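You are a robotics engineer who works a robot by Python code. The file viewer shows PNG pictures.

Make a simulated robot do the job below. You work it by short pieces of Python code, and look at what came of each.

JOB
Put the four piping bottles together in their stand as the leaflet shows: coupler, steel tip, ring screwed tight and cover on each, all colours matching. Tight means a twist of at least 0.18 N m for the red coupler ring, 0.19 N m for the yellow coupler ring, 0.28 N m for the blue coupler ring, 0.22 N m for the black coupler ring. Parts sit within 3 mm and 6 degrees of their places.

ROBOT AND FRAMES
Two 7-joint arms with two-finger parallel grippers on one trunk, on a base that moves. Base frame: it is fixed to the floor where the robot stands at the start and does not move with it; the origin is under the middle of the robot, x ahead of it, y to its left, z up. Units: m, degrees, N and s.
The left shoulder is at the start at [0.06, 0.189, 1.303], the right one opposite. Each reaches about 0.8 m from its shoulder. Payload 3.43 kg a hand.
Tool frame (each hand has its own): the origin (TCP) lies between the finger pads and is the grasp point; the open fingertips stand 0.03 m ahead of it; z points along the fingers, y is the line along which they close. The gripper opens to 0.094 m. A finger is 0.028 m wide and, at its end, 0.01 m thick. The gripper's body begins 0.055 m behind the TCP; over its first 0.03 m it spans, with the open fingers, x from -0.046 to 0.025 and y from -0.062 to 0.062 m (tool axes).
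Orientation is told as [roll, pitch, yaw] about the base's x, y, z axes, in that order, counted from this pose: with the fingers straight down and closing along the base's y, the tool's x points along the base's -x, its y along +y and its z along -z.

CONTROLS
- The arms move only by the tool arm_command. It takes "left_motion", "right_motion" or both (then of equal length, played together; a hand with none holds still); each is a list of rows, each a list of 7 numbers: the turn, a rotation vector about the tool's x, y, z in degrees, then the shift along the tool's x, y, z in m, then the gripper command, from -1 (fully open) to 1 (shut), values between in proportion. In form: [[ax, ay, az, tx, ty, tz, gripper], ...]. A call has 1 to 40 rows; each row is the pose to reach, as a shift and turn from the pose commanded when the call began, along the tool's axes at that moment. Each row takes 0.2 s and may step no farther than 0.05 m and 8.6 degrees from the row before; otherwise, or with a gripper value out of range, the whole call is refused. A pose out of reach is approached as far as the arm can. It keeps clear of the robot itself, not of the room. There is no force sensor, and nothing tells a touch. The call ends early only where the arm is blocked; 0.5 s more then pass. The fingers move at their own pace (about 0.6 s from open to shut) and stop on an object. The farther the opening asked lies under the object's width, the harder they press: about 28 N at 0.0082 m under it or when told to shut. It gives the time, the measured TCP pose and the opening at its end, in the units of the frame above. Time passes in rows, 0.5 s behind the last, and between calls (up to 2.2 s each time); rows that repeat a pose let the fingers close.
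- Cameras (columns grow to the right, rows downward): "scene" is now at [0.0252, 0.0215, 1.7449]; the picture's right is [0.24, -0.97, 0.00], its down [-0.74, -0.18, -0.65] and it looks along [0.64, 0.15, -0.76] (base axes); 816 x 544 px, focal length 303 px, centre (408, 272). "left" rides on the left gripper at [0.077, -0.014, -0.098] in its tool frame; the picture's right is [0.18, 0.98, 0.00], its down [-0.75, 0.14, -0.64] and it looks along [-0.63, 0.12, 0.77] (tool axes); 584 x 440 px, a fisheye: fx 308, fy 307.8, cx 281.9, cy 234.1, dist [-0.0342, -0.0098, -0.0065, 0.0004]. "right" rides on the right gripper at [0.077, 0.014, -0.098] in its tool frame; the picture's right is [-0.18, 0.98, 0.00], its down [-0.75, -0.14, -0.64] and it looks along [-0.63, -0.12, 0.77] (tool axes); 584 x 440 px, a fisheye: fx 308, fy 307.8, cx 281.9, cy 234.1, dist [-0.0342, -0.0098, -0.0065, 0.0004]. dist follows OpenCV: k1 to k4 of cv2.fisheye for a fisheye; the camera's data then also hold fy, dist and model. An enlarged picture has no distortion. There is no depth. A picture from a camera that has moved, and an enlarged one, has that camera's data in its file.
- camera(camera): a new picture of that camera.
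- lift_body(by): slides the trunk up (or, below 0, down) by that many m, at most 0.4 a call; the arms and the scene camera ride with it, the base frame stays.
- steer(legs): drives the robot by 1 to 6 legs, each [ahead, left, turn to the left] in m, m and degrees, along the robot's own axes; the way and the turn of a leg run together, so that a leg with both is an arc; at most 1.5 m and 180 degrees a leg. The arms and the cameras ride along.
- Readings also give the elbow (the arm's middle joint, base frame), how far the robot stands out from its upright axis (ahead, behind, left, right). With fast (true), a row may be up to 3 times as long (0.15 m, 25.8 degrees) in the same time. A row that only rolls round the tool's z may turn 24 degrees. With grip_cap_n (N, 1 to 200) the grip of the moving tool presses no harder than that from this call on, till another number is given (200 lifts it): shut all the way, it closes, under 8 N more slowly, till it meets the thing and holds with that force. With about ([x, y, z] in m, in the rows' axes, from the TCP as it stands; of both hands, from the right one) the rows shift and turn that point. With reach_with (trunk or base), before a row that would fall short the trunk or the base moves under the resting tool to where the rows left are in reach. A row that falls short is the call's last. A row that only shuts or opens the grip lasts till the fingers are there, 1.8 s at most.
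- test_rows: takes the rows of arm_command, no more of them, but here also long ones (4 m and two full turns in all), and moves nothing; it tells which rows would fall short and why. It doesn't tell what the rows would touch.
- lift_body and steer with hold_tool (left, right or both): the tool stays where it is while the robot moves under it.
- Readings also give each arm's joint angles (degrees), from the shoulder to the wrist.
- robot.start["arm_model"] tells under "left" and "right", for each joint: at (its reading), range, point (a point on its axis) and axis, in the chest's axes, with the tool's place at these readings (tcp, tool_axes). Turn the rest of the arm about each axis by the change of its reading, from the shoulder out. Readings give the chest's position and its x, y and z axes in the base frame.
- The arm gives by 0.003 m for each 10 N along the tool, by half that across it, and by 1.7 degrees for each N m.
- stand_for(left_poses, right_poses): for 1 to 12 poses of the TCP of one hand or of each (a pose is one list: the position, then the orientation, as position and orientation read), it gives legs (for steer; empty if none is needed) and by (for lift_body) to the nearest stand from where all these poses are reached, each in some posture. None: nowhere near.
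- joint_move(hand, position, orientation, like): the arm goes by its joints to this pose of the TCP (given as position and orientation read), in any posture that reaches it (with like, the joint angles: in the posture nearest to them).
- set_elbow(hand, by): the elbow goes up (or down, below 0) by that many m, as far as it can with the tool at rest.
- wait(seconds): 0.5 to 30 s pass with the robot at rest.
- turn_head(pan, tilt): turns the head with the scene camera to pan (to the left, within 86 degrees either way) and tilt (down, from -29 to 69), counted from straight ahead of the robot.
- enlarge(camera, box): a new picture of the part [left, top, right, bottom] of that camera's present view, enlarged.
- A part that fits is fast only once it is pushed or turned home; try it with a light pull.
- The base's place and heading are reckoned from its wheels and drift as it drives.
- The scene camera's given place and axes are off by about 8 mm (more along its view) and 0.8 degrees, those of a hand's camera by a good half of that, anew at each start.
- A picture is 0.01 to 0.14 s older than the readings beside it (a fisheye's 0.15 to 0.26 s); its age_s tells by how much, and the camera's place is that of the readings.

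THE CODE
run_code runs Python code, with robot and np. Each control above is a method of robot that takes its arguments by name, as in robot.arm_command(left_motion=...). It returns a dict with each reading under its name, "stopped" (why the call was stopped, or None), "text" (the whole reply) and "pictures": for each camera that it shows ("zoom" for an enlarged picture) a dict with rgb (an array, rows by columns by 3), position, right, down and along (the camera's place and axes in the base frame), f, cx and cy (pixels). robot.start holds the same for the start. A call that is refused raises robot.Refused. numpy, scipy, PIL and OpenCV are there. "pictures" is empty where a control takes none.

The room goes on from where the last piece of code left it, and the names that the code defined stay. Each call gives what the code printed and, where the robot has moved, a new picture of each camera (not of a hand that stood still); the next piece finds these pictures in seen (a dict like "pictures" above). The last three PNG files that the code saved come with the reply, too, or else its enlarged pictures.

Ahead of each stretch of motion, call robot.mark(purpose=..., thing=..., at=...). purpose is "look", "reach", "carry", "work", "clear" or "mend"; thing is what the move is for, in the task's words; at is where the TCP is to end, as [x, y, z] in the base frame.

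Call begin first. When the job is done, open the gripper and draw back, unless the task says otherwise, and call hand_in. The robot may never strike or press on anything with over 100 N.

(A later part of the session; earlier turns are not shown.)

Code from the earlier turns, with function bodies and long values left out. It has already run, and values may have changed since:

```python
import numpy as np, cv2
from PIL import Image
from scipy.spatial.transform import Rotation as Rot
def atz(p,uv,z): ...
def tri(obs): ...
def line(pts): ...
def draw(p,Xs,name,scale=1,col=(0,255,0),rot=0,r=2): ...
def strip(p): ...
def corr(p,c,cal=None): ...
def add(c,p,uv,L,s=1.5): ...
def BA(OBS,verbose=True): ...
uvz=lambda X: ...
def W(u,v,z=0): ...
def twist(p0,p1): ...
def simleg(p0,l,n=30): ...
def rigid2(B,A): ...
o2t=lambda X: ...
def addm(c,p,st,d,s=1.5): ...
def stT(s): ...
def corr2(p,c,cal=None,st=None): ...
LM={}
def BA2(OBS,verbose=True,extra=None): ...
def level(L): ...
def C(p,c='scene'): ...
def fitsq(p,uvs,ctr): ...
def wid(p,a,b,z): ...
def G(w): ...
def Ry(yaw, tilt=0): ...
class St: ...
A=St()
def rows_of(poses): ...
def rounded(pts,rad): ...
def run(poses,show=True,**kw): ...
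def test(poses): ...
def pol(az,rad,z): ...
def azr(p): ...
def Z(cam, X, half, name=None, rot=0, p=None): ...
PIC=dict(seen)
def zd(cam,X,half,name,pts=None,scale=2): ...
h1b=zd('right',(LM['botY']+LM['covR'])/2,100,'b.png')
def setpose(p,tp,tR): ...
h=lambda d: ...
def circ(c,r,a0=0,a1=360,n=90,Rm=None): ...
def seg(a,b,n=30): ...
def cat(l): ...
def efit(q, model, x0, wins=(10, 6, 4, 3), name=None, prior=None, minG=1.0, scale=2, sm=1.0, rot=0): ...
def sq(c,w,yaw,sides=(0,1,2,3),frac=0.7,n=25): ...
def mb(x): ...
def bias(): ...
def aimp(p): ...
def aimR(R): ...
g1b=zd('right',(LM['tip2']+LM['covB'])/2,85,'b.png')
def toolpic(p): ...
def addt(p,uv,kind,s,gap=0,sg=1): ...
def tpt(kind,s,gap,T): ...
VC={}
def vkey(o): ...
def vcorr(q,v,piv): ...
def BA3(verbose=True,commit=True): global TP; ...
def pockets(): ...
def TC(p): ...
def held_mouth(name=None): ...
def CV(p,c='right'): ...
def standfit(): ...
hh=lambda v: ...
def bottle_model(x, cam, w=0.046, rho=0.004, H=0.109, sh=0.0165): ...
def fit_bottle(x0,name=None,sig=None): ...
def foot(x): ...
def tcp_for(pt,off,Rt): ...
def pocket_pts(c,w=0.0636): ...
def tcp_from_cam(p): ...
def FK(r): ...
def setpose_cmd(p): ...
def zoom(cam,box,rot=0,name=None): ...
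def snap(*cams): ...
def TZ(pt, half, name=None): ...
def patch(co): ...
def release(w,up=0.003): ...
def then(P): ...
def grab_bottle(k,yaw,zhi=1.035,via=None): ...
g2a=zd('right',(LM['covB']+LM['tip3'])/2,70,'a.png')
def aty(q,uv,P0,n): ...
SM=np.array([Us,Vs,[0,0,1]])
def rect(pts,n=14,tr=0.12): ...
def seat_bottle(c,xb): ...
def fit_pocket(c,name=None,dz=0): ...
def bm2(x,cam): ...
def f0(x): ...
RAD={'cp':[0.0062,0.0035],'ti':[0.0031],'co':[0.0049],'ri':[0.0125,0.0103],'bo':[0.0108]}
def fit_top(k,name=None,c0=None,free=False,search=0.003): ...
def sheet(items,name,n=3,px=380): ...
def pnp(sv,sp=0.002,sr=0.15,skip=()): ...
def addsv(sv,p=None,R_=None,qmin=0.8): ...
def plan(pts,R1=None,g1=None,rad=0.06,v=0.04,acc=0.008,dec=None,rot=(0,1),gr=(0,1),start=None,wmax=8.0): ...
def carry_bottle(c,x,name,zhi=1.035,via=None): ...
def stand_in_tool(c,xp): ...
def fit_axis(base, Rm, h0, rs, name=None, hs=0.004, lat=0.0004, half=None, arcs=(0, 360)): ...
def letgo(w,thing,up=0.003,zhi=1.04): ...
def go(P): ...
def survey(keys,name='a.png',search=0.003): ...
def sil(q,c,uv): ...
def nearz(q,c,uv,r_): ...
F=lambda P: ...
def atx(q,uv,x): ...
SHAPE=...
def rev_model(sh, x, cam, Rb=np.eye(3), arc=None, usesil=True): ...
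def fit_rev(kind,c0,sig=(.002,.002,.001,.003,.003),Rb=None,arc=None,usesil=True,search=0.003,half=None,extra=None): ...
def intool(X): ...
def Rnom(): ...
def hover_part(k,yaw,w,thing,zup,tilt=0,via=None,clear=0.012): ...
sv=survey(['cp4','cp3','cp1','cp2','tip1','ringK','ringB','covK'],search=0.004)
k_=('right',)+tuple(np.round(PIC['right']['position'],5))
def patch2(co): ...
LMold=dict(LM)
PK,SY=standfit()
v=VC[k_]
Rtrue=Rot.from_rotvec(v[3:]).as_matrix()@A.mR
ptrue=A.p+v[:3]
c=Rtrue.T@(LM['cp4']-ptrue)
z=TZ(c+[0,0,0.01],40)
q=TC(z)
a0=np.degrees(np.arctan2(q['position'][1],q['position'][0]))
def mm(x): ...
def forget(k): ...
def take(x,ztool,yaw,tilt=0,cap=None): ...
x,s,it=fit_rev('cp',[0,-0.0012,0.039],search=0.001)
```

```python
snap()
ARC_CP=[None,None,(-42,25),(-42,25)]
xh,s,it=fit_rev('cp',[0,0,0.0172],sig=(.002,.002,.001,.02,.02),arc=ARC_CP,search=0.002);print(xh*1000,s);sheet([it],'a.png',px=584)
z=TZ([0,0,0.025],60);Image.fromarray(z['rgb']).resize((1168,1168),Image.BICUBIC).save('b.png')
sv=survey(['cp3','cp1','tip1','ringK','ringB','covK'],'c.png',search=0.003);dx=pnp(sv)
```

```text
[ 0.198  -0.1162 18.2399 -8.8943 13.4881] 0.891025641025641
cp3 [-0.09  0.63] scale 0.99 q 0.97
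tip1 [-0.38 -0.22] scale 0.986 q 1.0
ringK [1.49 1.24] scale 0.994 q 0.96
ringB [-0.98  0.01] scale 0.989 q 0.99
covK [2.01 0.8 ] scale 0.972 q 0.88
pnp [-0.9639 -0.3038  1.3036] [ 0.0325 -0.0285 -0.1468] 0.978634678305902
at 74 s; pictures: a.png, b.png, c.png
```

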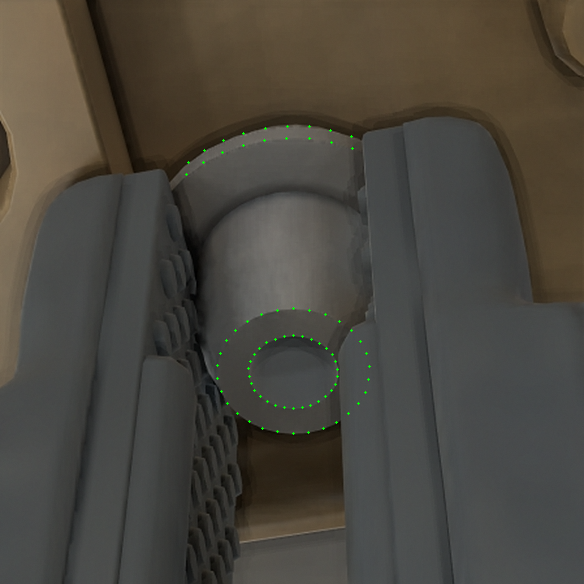

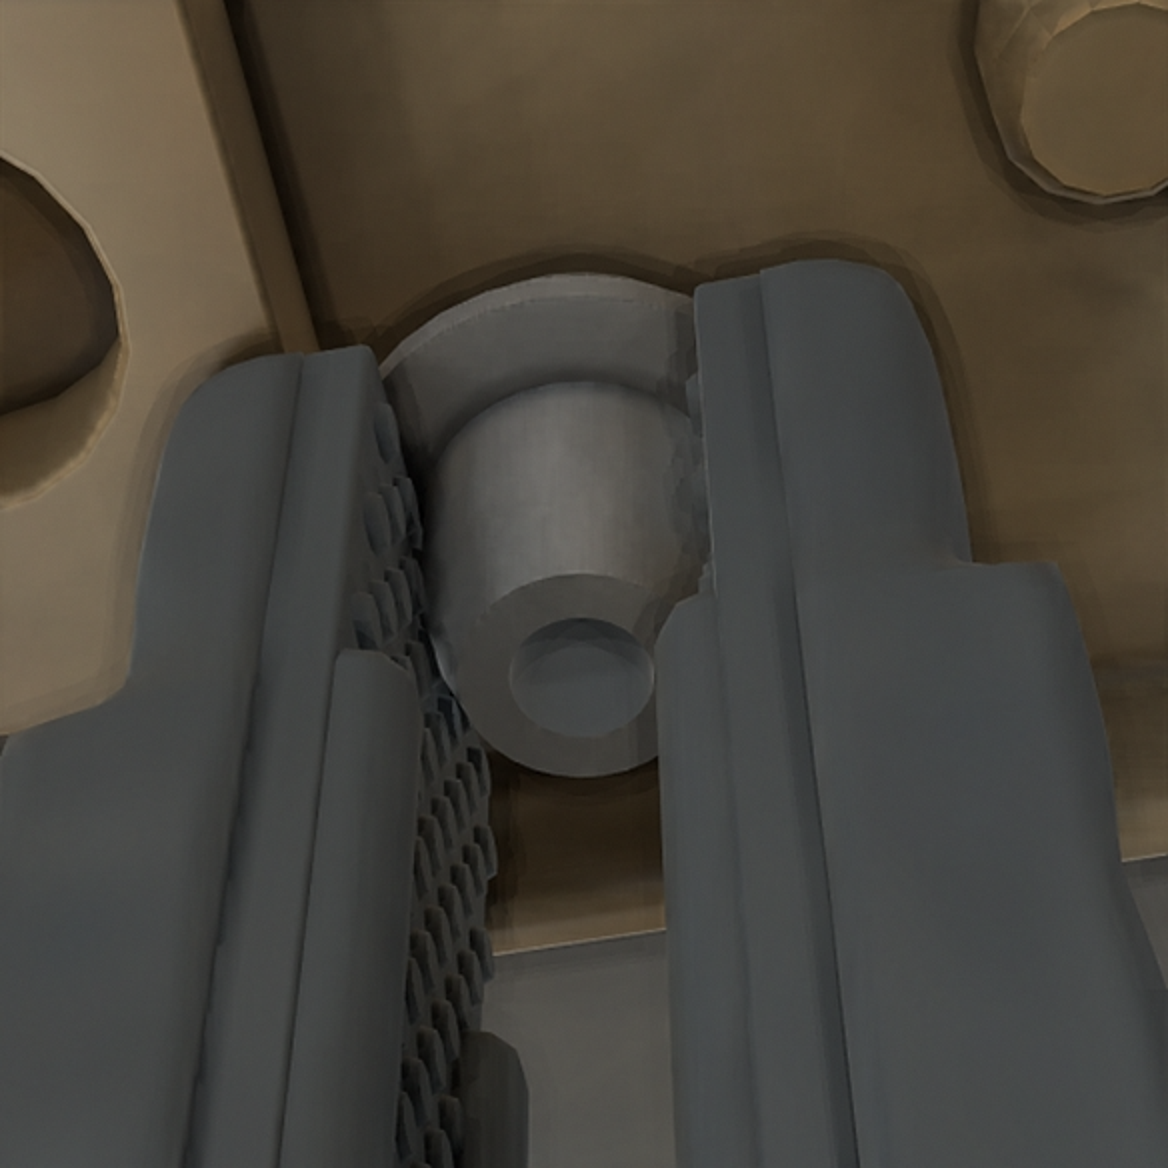

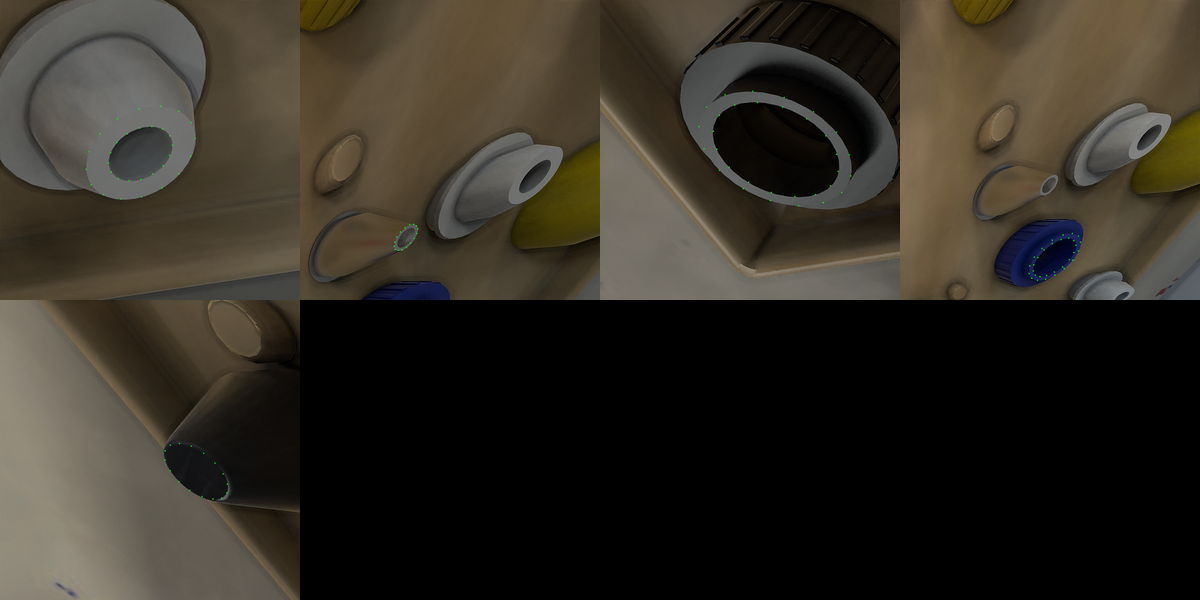

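```python
q=TC(z)
for n,uv in dict(tipR=(696,288),tipRb=(762,270),tipL=(372,347),tipLb=(303,354)).items(): print(n,(atx(q,hh(uv),0.01346)*1000).round(2))
print('bar edge',[(atz(q,hh((275,335)),z_)*1000).round(1) for z_ in(0.030,0.032,0.034)],[(atz(q,hh((182,5)),z_)*1000).round(1) for z_ in(0.030,0.032,0.034)])
print('floor edge',[(atz(q,hh((315,345)),z_)*1000).round(1) for z_ in(0.039,0.041,0.043)])
print('rim outer',[(atz(q,hh((580,942)),z_)*1000).round(1) for z_ in(0.028,0.030,0.032)])
Ap=A.p+dx[:3];print('true tcp',Ap)
for n,ob in dict(barNL=[(h1b,(556,933)),(g1b,(485,657)),(g2a,(391,975))],rimNL=[(h1b,(817,783)),(g2a,(468,545))]).items():
    X,e=tri([(CV(p),hh(uv)) for p,uv in ob]);print(n,X,e)
for l in A.log[-6:]: print(l[3]['clock'],l[3]['chest position'],l[3]['trunk travel left (down, up)'],l[3]['right_joint angles'])
```

```text
tipR [13.46  8.16 30.03]
tipRb [13.46 11.41 30.67]
tipL [13.46 -7.87 29.91]
tipLb [ 13.46 -11.38  30.46]
bar edge [array([ 15. , -12.4,  30. ]), array([ 14. , -12.8,  32. ]), array([ 13. , -13.2,  34. ])] [array([ 31.7, -12.2,  30. ]), array([ 31. , -12.6,  32. ]), array([ 30.3, -13.1,  34. ])]
floor edge [array([  9.5, -12.4,  39. ]), array([  8.5, -12.8,  41. ]), array([  7.5, -13.2,  43. ])]
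rim outer [array([-24.1,  -4.9,  28. ]), array([-25.8,  -5.2,  30. ]), array([-27.4,  -5.6,  32. ])]
true tcp [ 0.899  -0.0174  0.906 ]
barNL [0.6928 0.1817 0.873 ] [0.5, 0.1, 0.3]
rimNL [0.6266 0.1539 0.8744] [1.0, 1.0]
59.4 [0.3806, -0.1989, 1.3098] [-0.883, 0.107] [74.3, 65.3, 16.5, 66.2, 0.9, 31.8, -14.6]
63.2 [0.3795, -0.1995, 1.3098] [-0.883, 0.107] [39.2, 29.1, 40.0, 110.7, 4.6, 0.0, 33.0]
65.2 [0.3792, -0.2012, 1.3098] [-0.883, 0.107] [39.6, 29.2, 53.1, 97.3, 8.1, -0.1, 30.0]
66.2 [0.3807, -0.1981, 1.3083] [-0.883, 0.107] [39.6, 29.7, 52.6, 97.9, 8.4, -0.8, 29.8]
71.8 [0.382, -0.2015, 1.3184] [-0.883, 0.107] [110.6, 59.7, 20.2, 89.9, 2.8, 10.1, 57.1]
73.7 [0.382, -0.2014, 1.3184] [-0.892, 0.098] [110.6, 63.2, 20.4, 87.4, 0.4, 8.8, 59.4]
at 74 s; pictures: none, as the robot has not moved
```

```python
A.p=A.p+dx[:3];A.R=Rot.from_rotvec(dx[3:]).as_matrix()@A.mR;A.g=1.0
HM=0.0778
def carry_part(c,xh,H,hgt,thing,zhi,yaw=None,tilt=0,via=None,zfin=None):
    # bring the held part's foot to hgt over the pocket rim
    R1=Ry(SY if yaw is None else yaw,tilt);ft=xh[:3]+Rot.from_rotvec([xh[3],xh[4],0]).apply(Rheld[:,2]*H)
    t1=tcp_for(PK[c]+[0,0,hgt],ft,R1)
    robot.mark(purpose='carry',thing=thing,at=[float(t1[0]),float(t1[1]),float(t1[2]-(zfin or 0.017))])
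    a=np.r_[A.p[:2],A.p[2]+0.07];dv=(t1-a)[:2];L_=np.linalg.norm(dv)
    mid=via or [np.r_[a[:2]+dv*min(0.5,max(0.15,(L_-0.02-np.linalg.norm(PK[c][:2]-PK['K'][:2])-0.14)/L_)),zhi]]
    go(plan([a]+mid+[np.r_[t1[:2],zhi],t1],R1,rad=[0.03]+[0.07]*len(mid)+[0.025],rot=(0.12,0.85)))
Rheld=np.eye(3)
xh[3:]=0
carry_part('R',xh,0.023,HM+0.010,'coupler onto the red bottle',1.065)
xh,s,it=fit_rev('cp',xh[:3],sig=(.002,.002,.0005,.02,.02),arc=ARC_CP,search=0.001);print('held',xh*1000,s)
xp,s=fit_pocket('R')
z=TZ([0,0,0.04],55);Image.fromarray(z['rgb']).resize((1168,1168),Image.BICUBIC).save('b.png')
```

```text
t 79.8 cmd [0.415  0.402  1.0354] err mm [ 1.9002 -1.6355  0.0028] rot [ 0.05 -0.22  0.04] gap 0.0144 J [14.3, 54.7, 11.1, 79.3, -0.3, 34.7, 62.7] stop None
held [ 0.257  -0.1005 18.0921 -6.9477 13.8037] 0.8525641025641025
pocket in tool [  0.0732  -0.1194 127.2346] vs model [-0.1248 -0.0031 -1.8053] [-0.0018  0.0037  0.2224] 0.9336734693877551
at 80 s; pictures: scene, right, b.png
```

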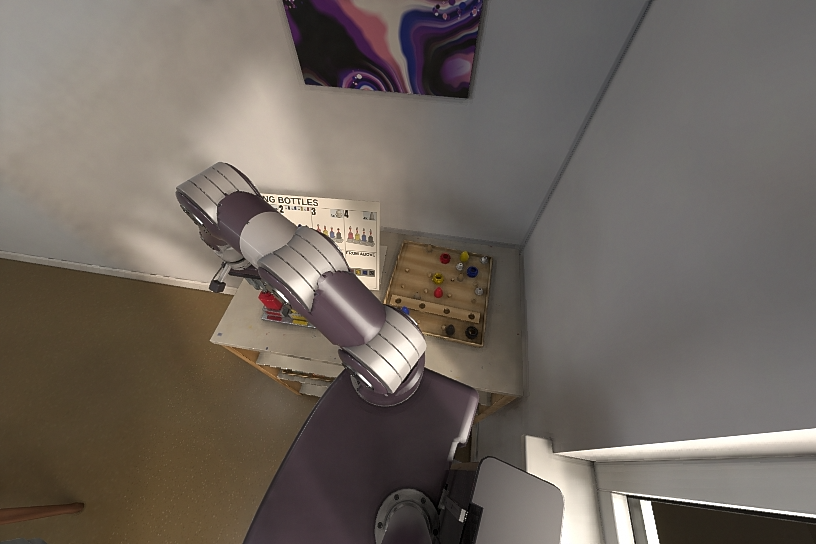

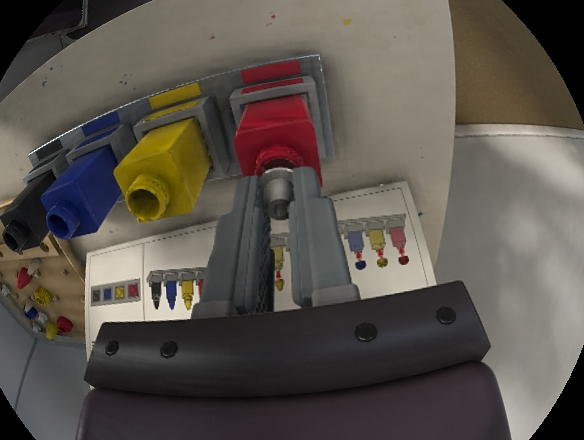

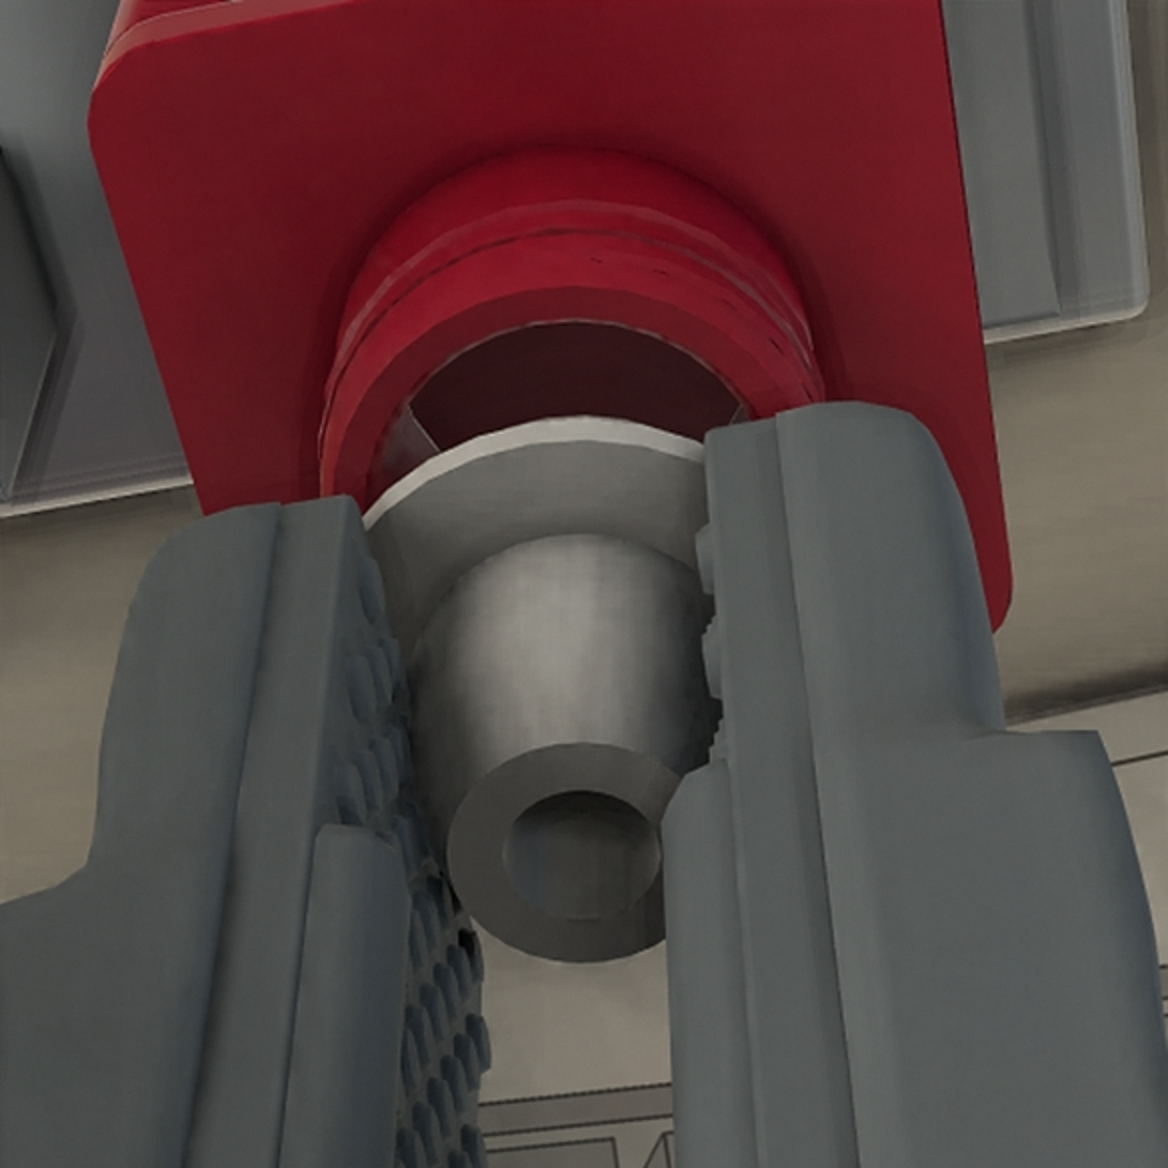

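```python
def shoulder(x,dz=0.016,Rb=np.eye(3),w=0.046):
    Rm=Rot.from_rotvec([x[3],x[4],0]).as_matrix()@Rb
    P,T=cat([seg([w/2,-.017,dz],[w/2,.017,dz],30),seg([.004,w/2,dz],[.017,w/2,dz],20),seg([.006,-w/2,dz],[.017,-w/2,dz],20)])
    return P@Rm.T+x[:3],T@Rm.T
def Rstand(xp): # stand axes as a z-down frame whose x points to the stand's front
    Rm=Rot.from_rotvec(xp[3:]).as_matrix()@A.R.T@SM.T
    return np.c_[-Rm[:,1],-Rm[:,0],-Rm[:,2]]
def fit_mouth(xp,arc=((-60,60),(-65,60)),sz=0.0005):
    Rb=Rstand(xp);c0=xp[:3]-Rb[:,2]*HM
    return fit_rev('mo',c0,sig=(.002,.002,sz,.002,.002),Rb=Rb,arc=arc,search=0.002,half=62,extra=lambda x:shoulder(x,Rb=Rb))
xm,s,it2=fit_mouth(xp);print(xm*1000,s);sheet([it,it2],'a.png',px=584)
def footp(xh,H): return xh[:3]+Rot.from_rotvec([xh[3],xh[4],0]).apply(Rheld[:,2]*H)
print('foot',footp(xh,0.023)*1000,'offset',(xm[:3]-footp(xh,0.023))*1000)
```

```text
[-0.3119 -0.5387 50.7056  0.1935  7.8975] 0.9615384615384616
foot [ 0.5744  0.0593 41.0894] offset [-0.8864 -0.598   9.6162]
at 80 s; pictures: a.png
```

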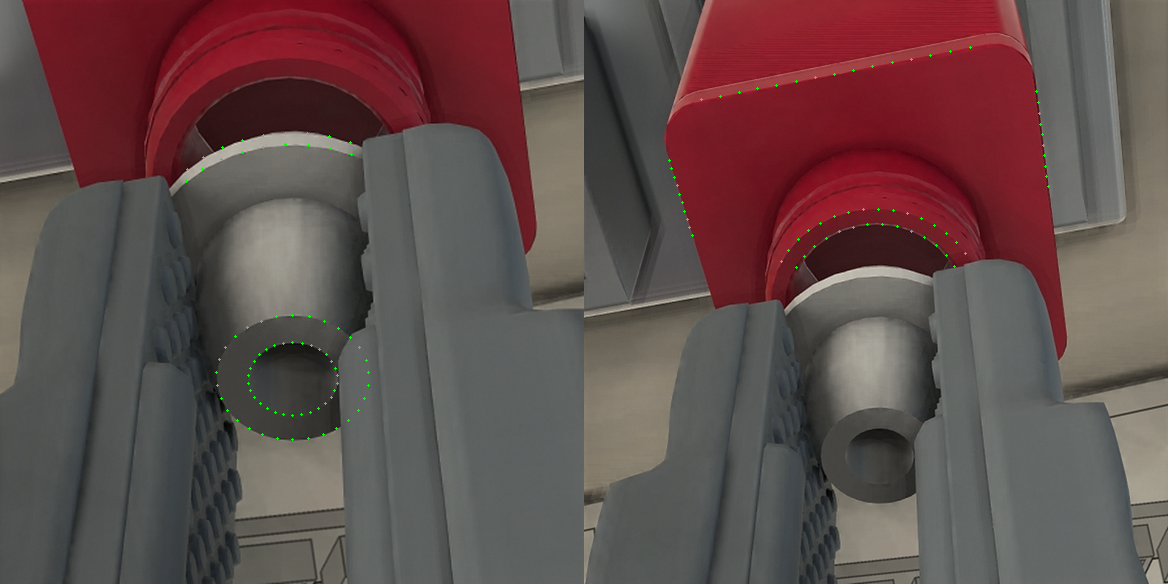

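```python
def push(d,depth,over,v=0.005,pre=0.003):
    # d: offset from the held part's foot to the target, tool frame; then straight down
    dw=A.R@d;p0=A.p+np.r_[dw[:2],0];gap=-dw[2]
    P=plan([p0+[0,0,-max(gap-pre,0.001)*0.6],p0+[0,0,-gap-depth-over]],v=v,acc=0.0025,dec=0.002,rad=0.0015)
    go(P)
d=xm[:3]-footp(xh,0.023)+[0.0002,0,-0.0003]
push(d,0.007,0.003)
xh2,s,it=fit_rev('cp',xh[:3],sig=(.002,.002,.0005,.02,.02),arc=ARC_CP,search=0.001);print('held',xh2*1000,s)
xp,s=fit_pocket('R',None,0.001)
print('coupler top over rim',(xp[2]-xh2[2])*1000)
z=TZ([0,0,0.035],55);Image.fromarray(z['rgb']).resize((1168,1168),Image.BICUBIC).save('b.png')
```

```text
t 81.2 cmd [0.4159 0.402  1.0161] err mm [-0.31   -1.0212  4.0191] rot [ 0.12 -0.29  0.04] gap 0.0144 J [14.3, 57.2, 11.5, 77.7, -0.4, 33.5, 62.8] stop None
held [ 0.2637 -0.1069 18.0958 -4.6887 11.7115] 0.8525641025641025
pocket in tool [  1.4472   1.6011 110.7495] vs model [0.5627 1.1194 1.0258] [-0.0018  0.0039  0.1888] 0.9132653061224489
coupler top over rim 92.65368875127197
at 81 s; pictures: scene, right, b.png
```

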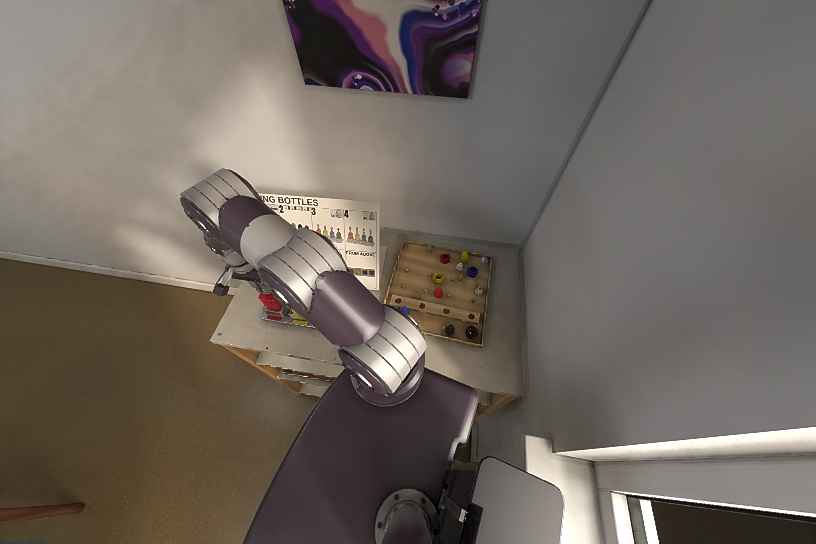

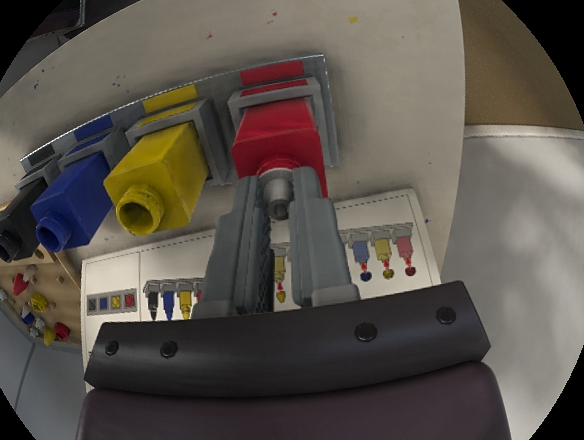

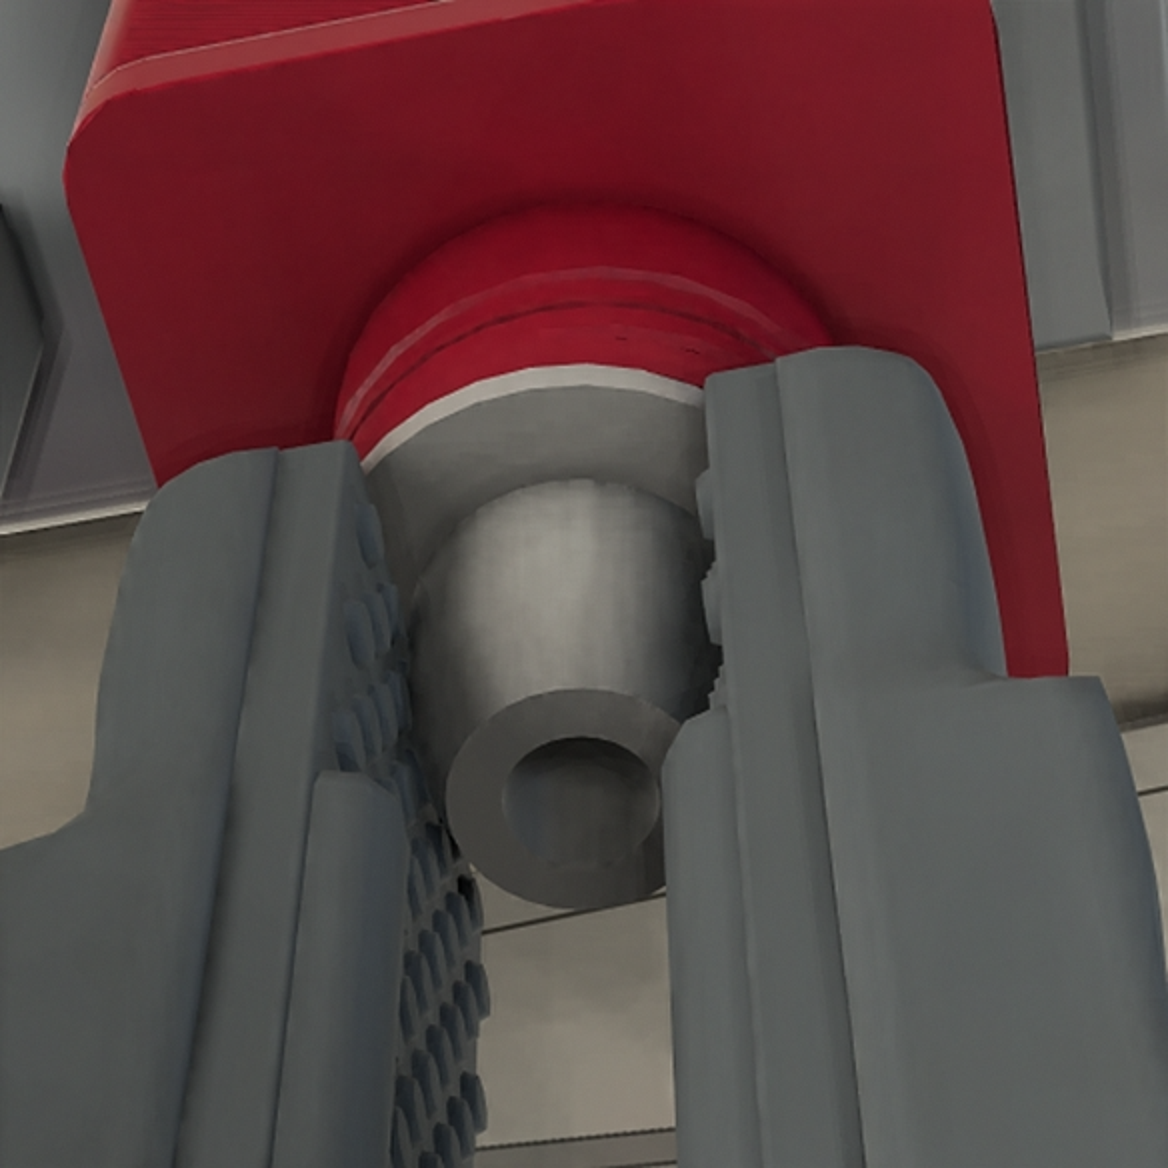

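```python
HM=0.0767
letgo(0.030,'coupler on the red bottle',up=0.0025,zhi=1.06)
hover_part('cp3',-53.5,0.030,'coupler for the yellow bottle',1.06,via=[np.r_[0.66,0.215,1.06]])
x,s,it=fit_rev('cp',intool(LM['cp3']),sig=(.002,.002,.002,.003,.003));print(x*1000,s,intool(LM['cp3'])*1000)
sv=survey(['cp1','cp2','tip1','ringK','ringB','covR','ringY'],'c.png',search=0.003);dx=pnp(sv);sheet([it],'a.png',px=584)
```

```text
t 87.8 cmd [0.9502 0.0255 0.9295] err mm [ 1.2158 -0.7894  0.1289] rot [ 0.12 -0.16  0.2 ] gap 0.0296 J [105.7, 65.1, 18.7, 74.5, 0.2, 21.6, 64.6] stop None
[ 1.4109 -2.3786 43.1487  0.3124  2.8395] 0.9622641509433962 [ 0.  0. 42.]
cp1 [-1.02  0.76] scale 0.987 q 0.46
cp2 [-3.08 -0.35] scale 0.994 q 0.99
tip1 [-3.   -0.24] scale 0.992 q 1.0
ringK [-1.3   1.43] scale 0.99 q 0.99
ringB [-3.16 -0.01] scale 0.998 q 1.0
pnp [2.5144 0.1095 1.3129] [-0.0511  0.0528 -0.0891] 1.25720690199196
at 88 s; pictures: scene, right, c.png, a.png
```

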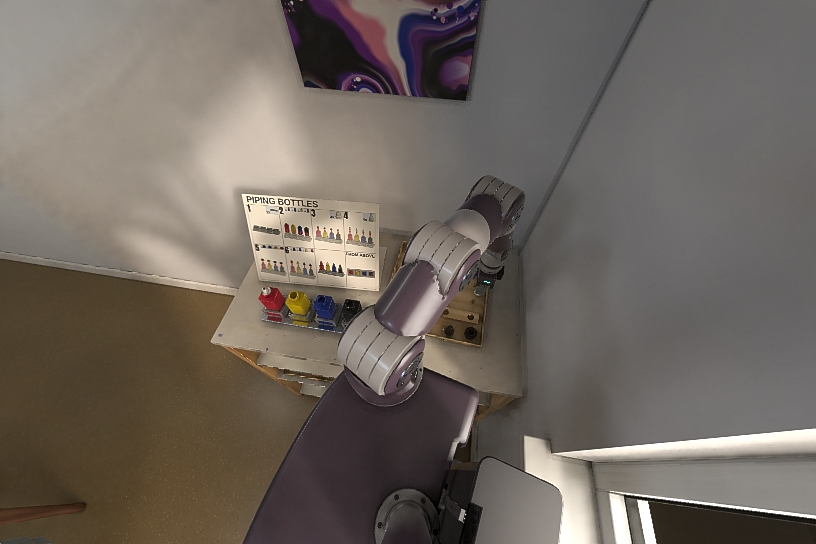

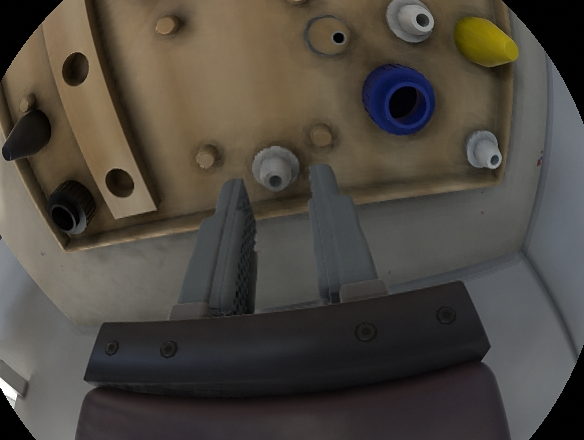

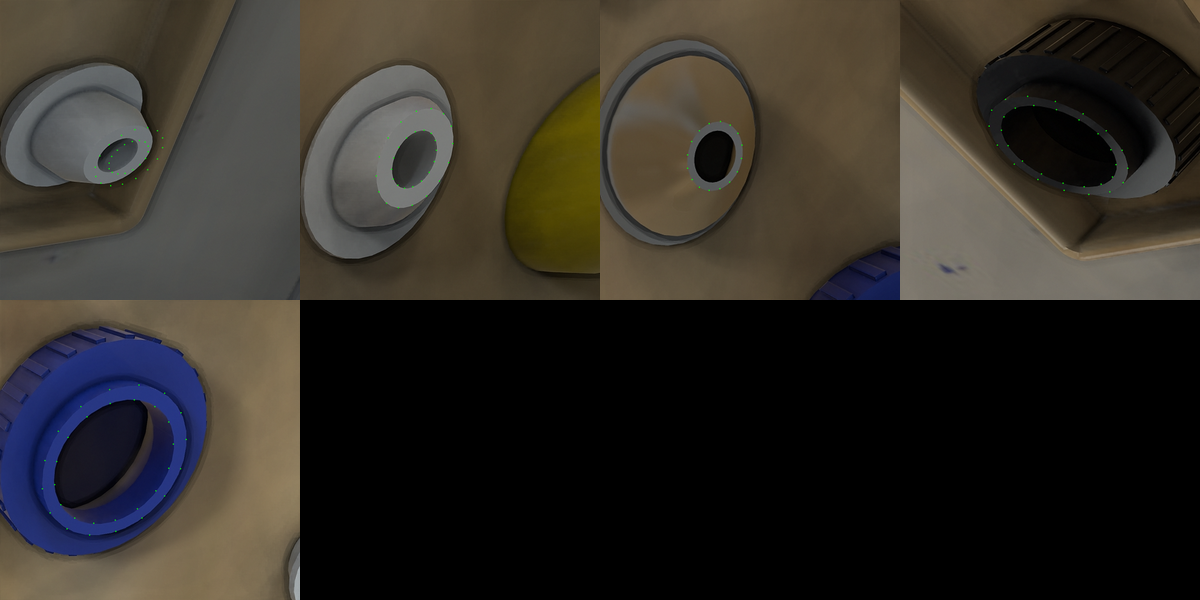

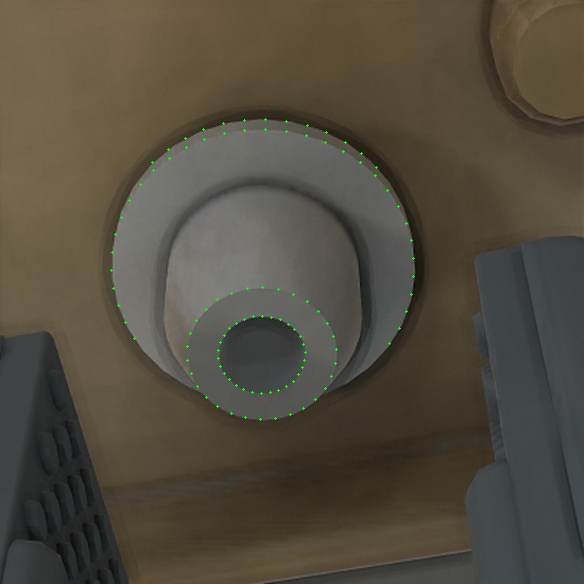

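```python
take(x,0.0187,-53.5,cap=20)
xh,s,it=fit_rev('cp',[0,0,0.0187],sig=(.002,.002,.001,.02,.02),arc=ARC_CP,search=0.002);print(xh*1000,s);sheet([it],'a.png',px=584)
sv=survey(['cp1','cp2','tip1','ringK','ringB'],None,search=0.005);dx=pnp(sv)
print(A.r['chest position'])
```

```text
t 90.0 cmd [0.9474 0.0252 0.905 ] err mm [ 0.567  -1.1087  1.2776] rot [ 0.06 -0.08  0.2 ] gap 0.0158 J [105.7, 69.0, 18.9, 71.7, 0.0, 20.3, 64.8] stop None
[-0.895  -0.0181 17.6149  0.0947  2.5331] 0.891025641025641
cp1 [-0.97  0.12] scale 0.997 q 0.98
cp2 [-0.94 -0.13] scale 0.998 q 0.98
tip1 [-0.95 -0.17] scale 0.999 q 1.0
ringK [-0.02  0.57] scale 0.996 q 0.98
ringB [-0.96 -0.01] scale 1.002 q 1.0
pnp [0.6602 0.0849 0.3827] [-0.0407  0.0716 -0.091 ] 0.6064260205292238
[0.381, -0.1999, 1.3239]
at 90 s; pictures: scene, right, a.png
```

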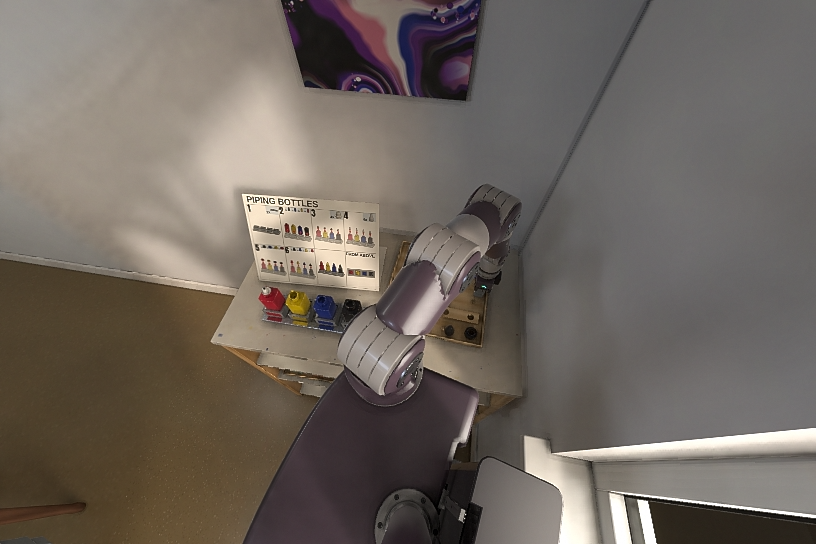

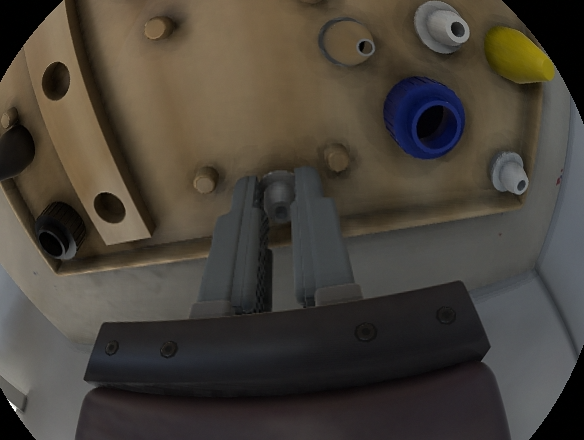

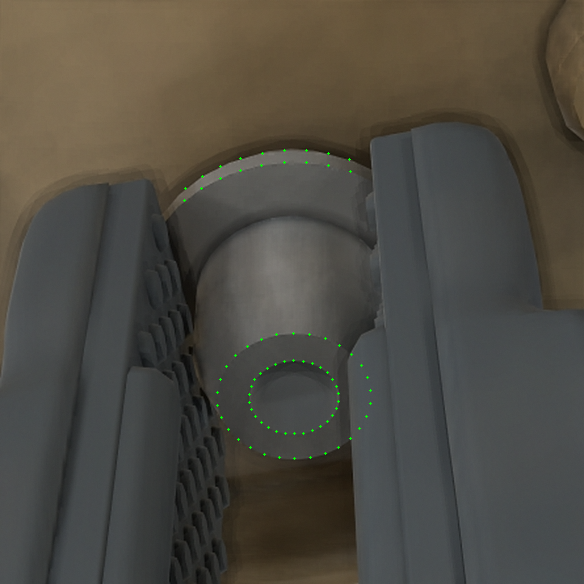

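```python
def measure_cp(c,xh):
    xh,s,it=fit_rev('cp',xh[:3],sig=(.002,.002,.0005,.02,.02),arc=ARC_CP,search=0.001);print('held',xh*1000,s)
    xp,s=fit_pocket(c);xm,s2,it2=fit_mouth(xp);print('mouth',xm*1000,s2);sheet([it,it2],'a.png',px=584)
    d=xm[:3]-footp(xh,0.023);print('offset',d*1000);return xh,d,min(s,s2)
carry_part('Y',xh,0.023,HM+0.010,'coupler onto the yellow bottle',1.06)
xh,d,s=measure_cp('Y',xh);print(PIC['right']['age_s'])
r=robot.wait(seconds=0.5);print(r['clock'],r['right_position'],A.mp,r['right_joint angles']);snap()
xh,d,s=measure_cp('Y',xh)
```

```text
t 95.6 cmd [0.469  0.3365 1.0337] err mm [ 1.1123 -1.9514 -0.172 ] rot [ 0.13 -0.15 -0.16] gap 0.0156 J [19.9, 41.8, 23.6, 92.7, -0.3, 21.6, 57.4] stop None
held [-0.9884 -0.0863 17.8401 -1.0425  3.6432] 0.9358974358974359
pocket in tool [ -0.8189   0.8482 126.9815] vs model [ 0.0178  0.8685 -0.3333] [-0.0011 -0.0017 -0.0553] 1.0
mouth [-1.3943  1.2933 49.3117  8.9406  0.1032] 0.9461538461538461
offset [-0.4897  1.3557  8.4718]
0.237
96.1 [0.47, 0.3344, 1.0335] [0.4701 0.3345 1.0335] [19.8, 41.8, 23.6, 92.8, -0.4, 21.6, 57.5]
held [-0.9934 -0.0815 17.8437 -1.369   3.7356] 0.9487179487179487
pocket in tool [ -0.109    1.7717 126.0958] vs model [ 0.7277  1.7919 -1.219 ] [-0.0012 -0.0014 -0.066 ] 0.9948979591836735
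mouth [-0.6915  2.2014 48.4195  8.5985  0.0982] 0.9230769230769231
offset [0.216  2.2514 7.576 ]
at 96 s; pictures: scene, right, a.png
```

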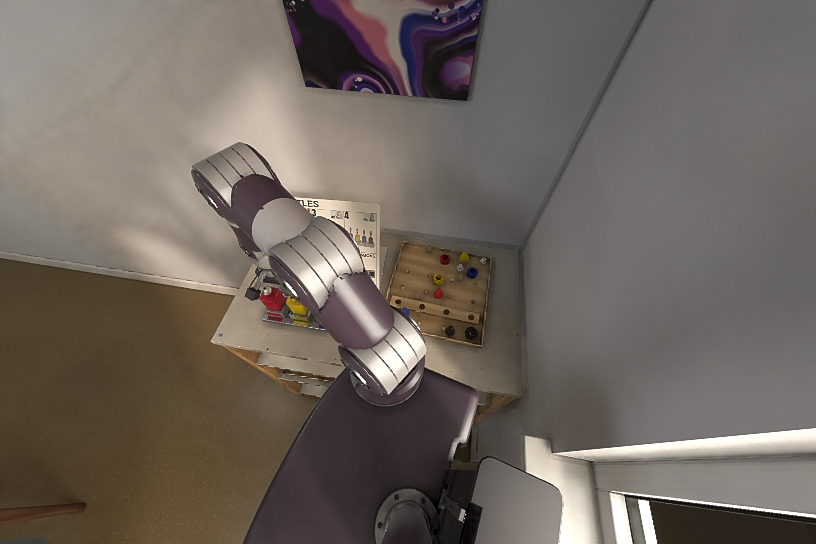

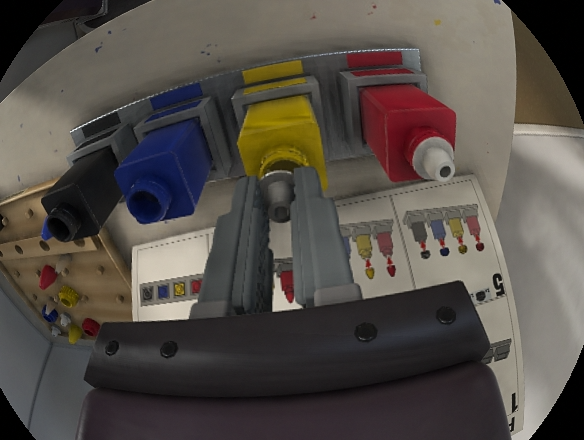

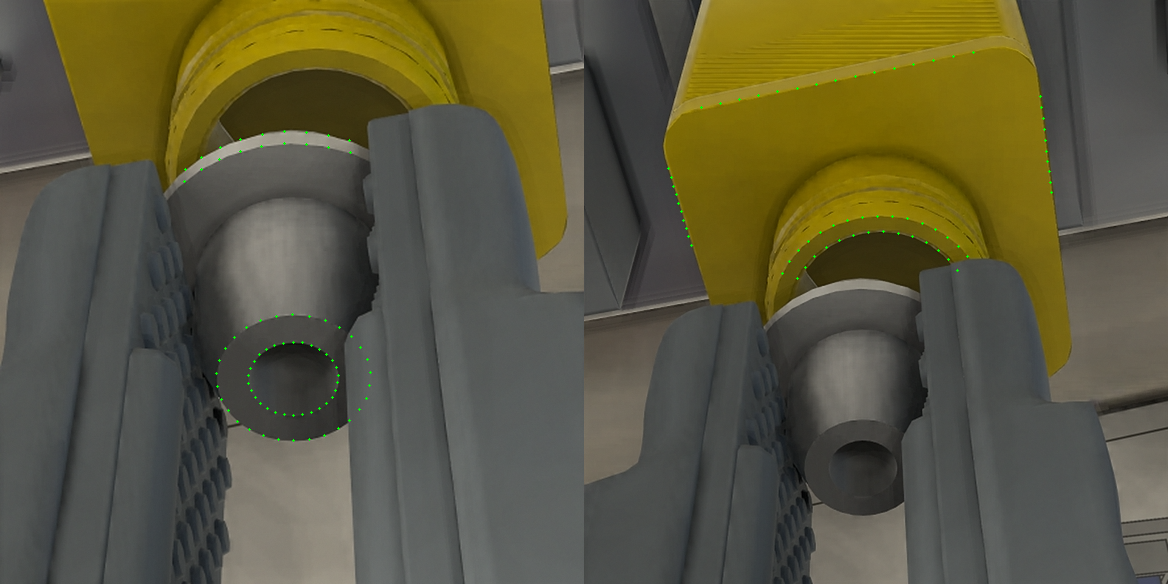

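```python
def tail(P):
    (p1,R1,g1),p0=P[-1],P[-2][0];d=(p1-p0)/max(np.linalg.norm(p1-p0),1e-9);L_=min(0.0012,np.linalg.norm(p1-p0)*0.5)
    return P[:-1]+[(p1-d*L_*f,R1,g1) for f in(1,0.35,0.08,0)]
def carry_part(c,xh,H,hgt,thing,zhi,yaw=None,tilt=0,via=None,zfin=None):
    R1=Ry(SY if yaw is None else yaw,tilt);ft=xh[:3]+Rot.from_rotvec([xh[3],xh[4],0]).apply(Rheld[:,2]*H)
    t1=tcp_for(PK[c]+[0,0,hgt],ft,R1)
    robot.mark(purpose='carry',thing=thing,at=[float(t1[0]),float(t1[1]),float(t1[2]-(zfin or 0.017))])
    a=np.r_[A.p[:2],A.p[2]+0.07];dv=(t1-a)[:2];L_=np.linalg.norm(dv)
    mid=via or [np.r_[a[:2]+dv*min(0.5,max(0.15,(L_-0.02-np.linalg.norm(PK[c][:2]-PK['K'][:2])-0.14)/L_)),zhi]]
    go(tail(plan([a]+mid+[np.r_[t1[:2],zhi],t1],R1,rad=[0.03]+[0.07]*len(mid)+[0.025],rot=(0.12,0.85))))
def hover_part(k,yaw,w,thing,zup,tilt=0,via=None,clear=0.012):
    R1=Ry(yaw,tilt);tg=LM[k]+[0,0,clear]-R1@[0,0,0.03]
    robot.mark(purpose='reach',thing=thing,at=[float(x) for x in tg-[0,0,clear+0.013]])
    a=np.r_[A.p[:2],zup];b=tg+[0,0,0.055]
    dv=(b-a)[:2];mid=np.r_[a[:2]+dv*0.55,zup]
    go(tail(plan([a]+(via or[mid])+[b,tg],R1,G(w),rad=[0.02]+[0.08]*len(via or[0])+[0.035],rot=(0.17,0.88),gr=(0.25,0.7))))
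def check_cp(c,xh):
    xh2,s,it=fit_rev('cp',xh[:3],sig=(.002,.002,.0005,.02,.02),arc=ARC_CP,search=0.001);print('held',xh2*1000,s)
    xp,s=fit_pocket(c,None,0.002);hgt=(xp[2]-xh2[2])*1000;print('coupler top over rim',hgt)
    z=TZ([0,0,0.035],55,'b.png');return hgt
push(d,0.007,0.003,v=0.004)
hgt=check_cp('Y',xh)
```

```text
t 97.7 cmd [0.4674 0.338  1.0161] err mm [ 1.1293 -0.8328  3.404 ] rot [ 0.27 -0.17 -0.16] gap 0.0156 J [19.6, 44.4, 23.9, 90.8, -0.4, 20.6, 57.8] stop None
held [-1.0631 -0.1066 17.9389 -2.6277  2.7253] 0.9487179487179487
pocket in tool [ -0.1642  -1.1665 111.1532] vs model [0.8886 1.1052 1.4144] [-0.0016 -0.002  -0.0676] 0.9744897959183674
coupler top over rim 93.21429372453522
at 98 s; pictures: scene, right, b.png
```

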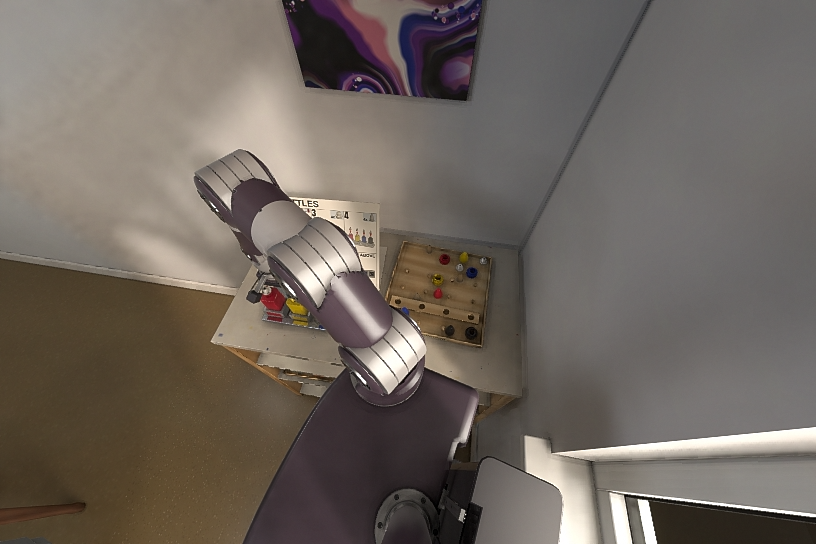

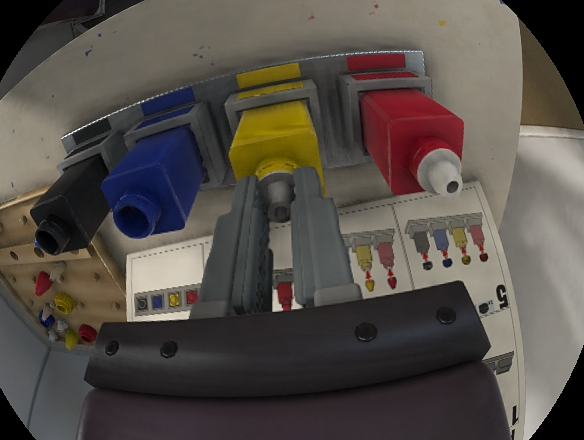

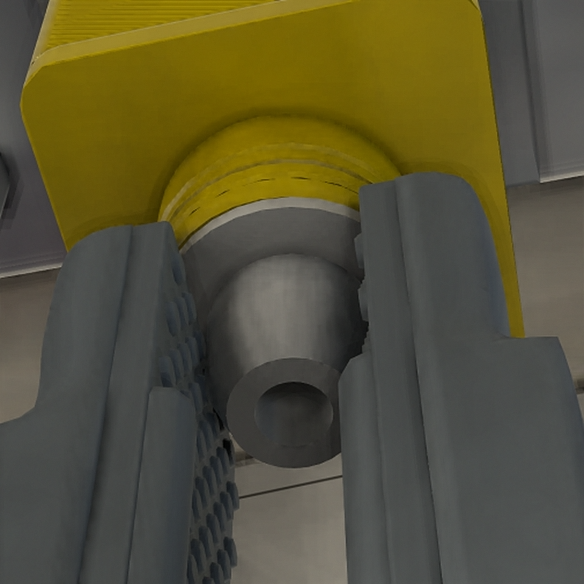

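```python
letgo(0.028,'coupler on the yellow bottle',up=0.0025,zhi=1.06)
hover_part('cp2',-57,0.026,'coupler for the blue bottle',1.06,via=[np.r_[0.68,0.25,1.06]],clear=0.014)
x,s,it=fit_rev('cp',intool(LM['cp2']),sig=(.002,.002,.002,.003,.003));print(x*1000,s,intool(LM['cp2'])*1000)
sv=survey(['cp1','tip1','ringK','ringB','covR','ringY','covY','ringR'],'c.png',search=0.004);dx=pnp(sv);sheet([it],'a.png',px=584)
```

```text
t 104.4 cmd [0.9716 0.1355 0.9315] err mm [ 3.2414 -0.4144 -0.2201] rot [-0.14  0.03  0.2 ] gap 0.0264 J [93.6, 73.4, 14.3, 58.2, 0.0, 34.2, 80.2] stop None
[ 0.6815 -2.9252 43.9751 -2.7585  2.536 ] 0.9575471698113207 [ 0.  0. 44.]
cp1 [-2.5  -1.27] scale 1.001 q 0.85
tip1 [-2.95 -1.29] scale 0.999 q 0.85
ringK [-2.65 -0.68] scale 1.0 q 0.97
ringB [-2.77 -1.22] scale 1.007 q 0.92
covR [-2.36 -0.81] scale 1.007 q 0.92
ringY [-2.92 -1.1 ] scale 1.002 q 0.99
covY [-2.35 -1.27] scale 1.014 q 0.75
ringR [-2.75 -1.  ] scale 1.005 q 0.97
pnp [ 2.8117  1.0675 -0.1695] [-0.0256  0.0981  0.0113] 1.8063548669986478
at 104 s; pictures: scene, right, c.png, a.png
```

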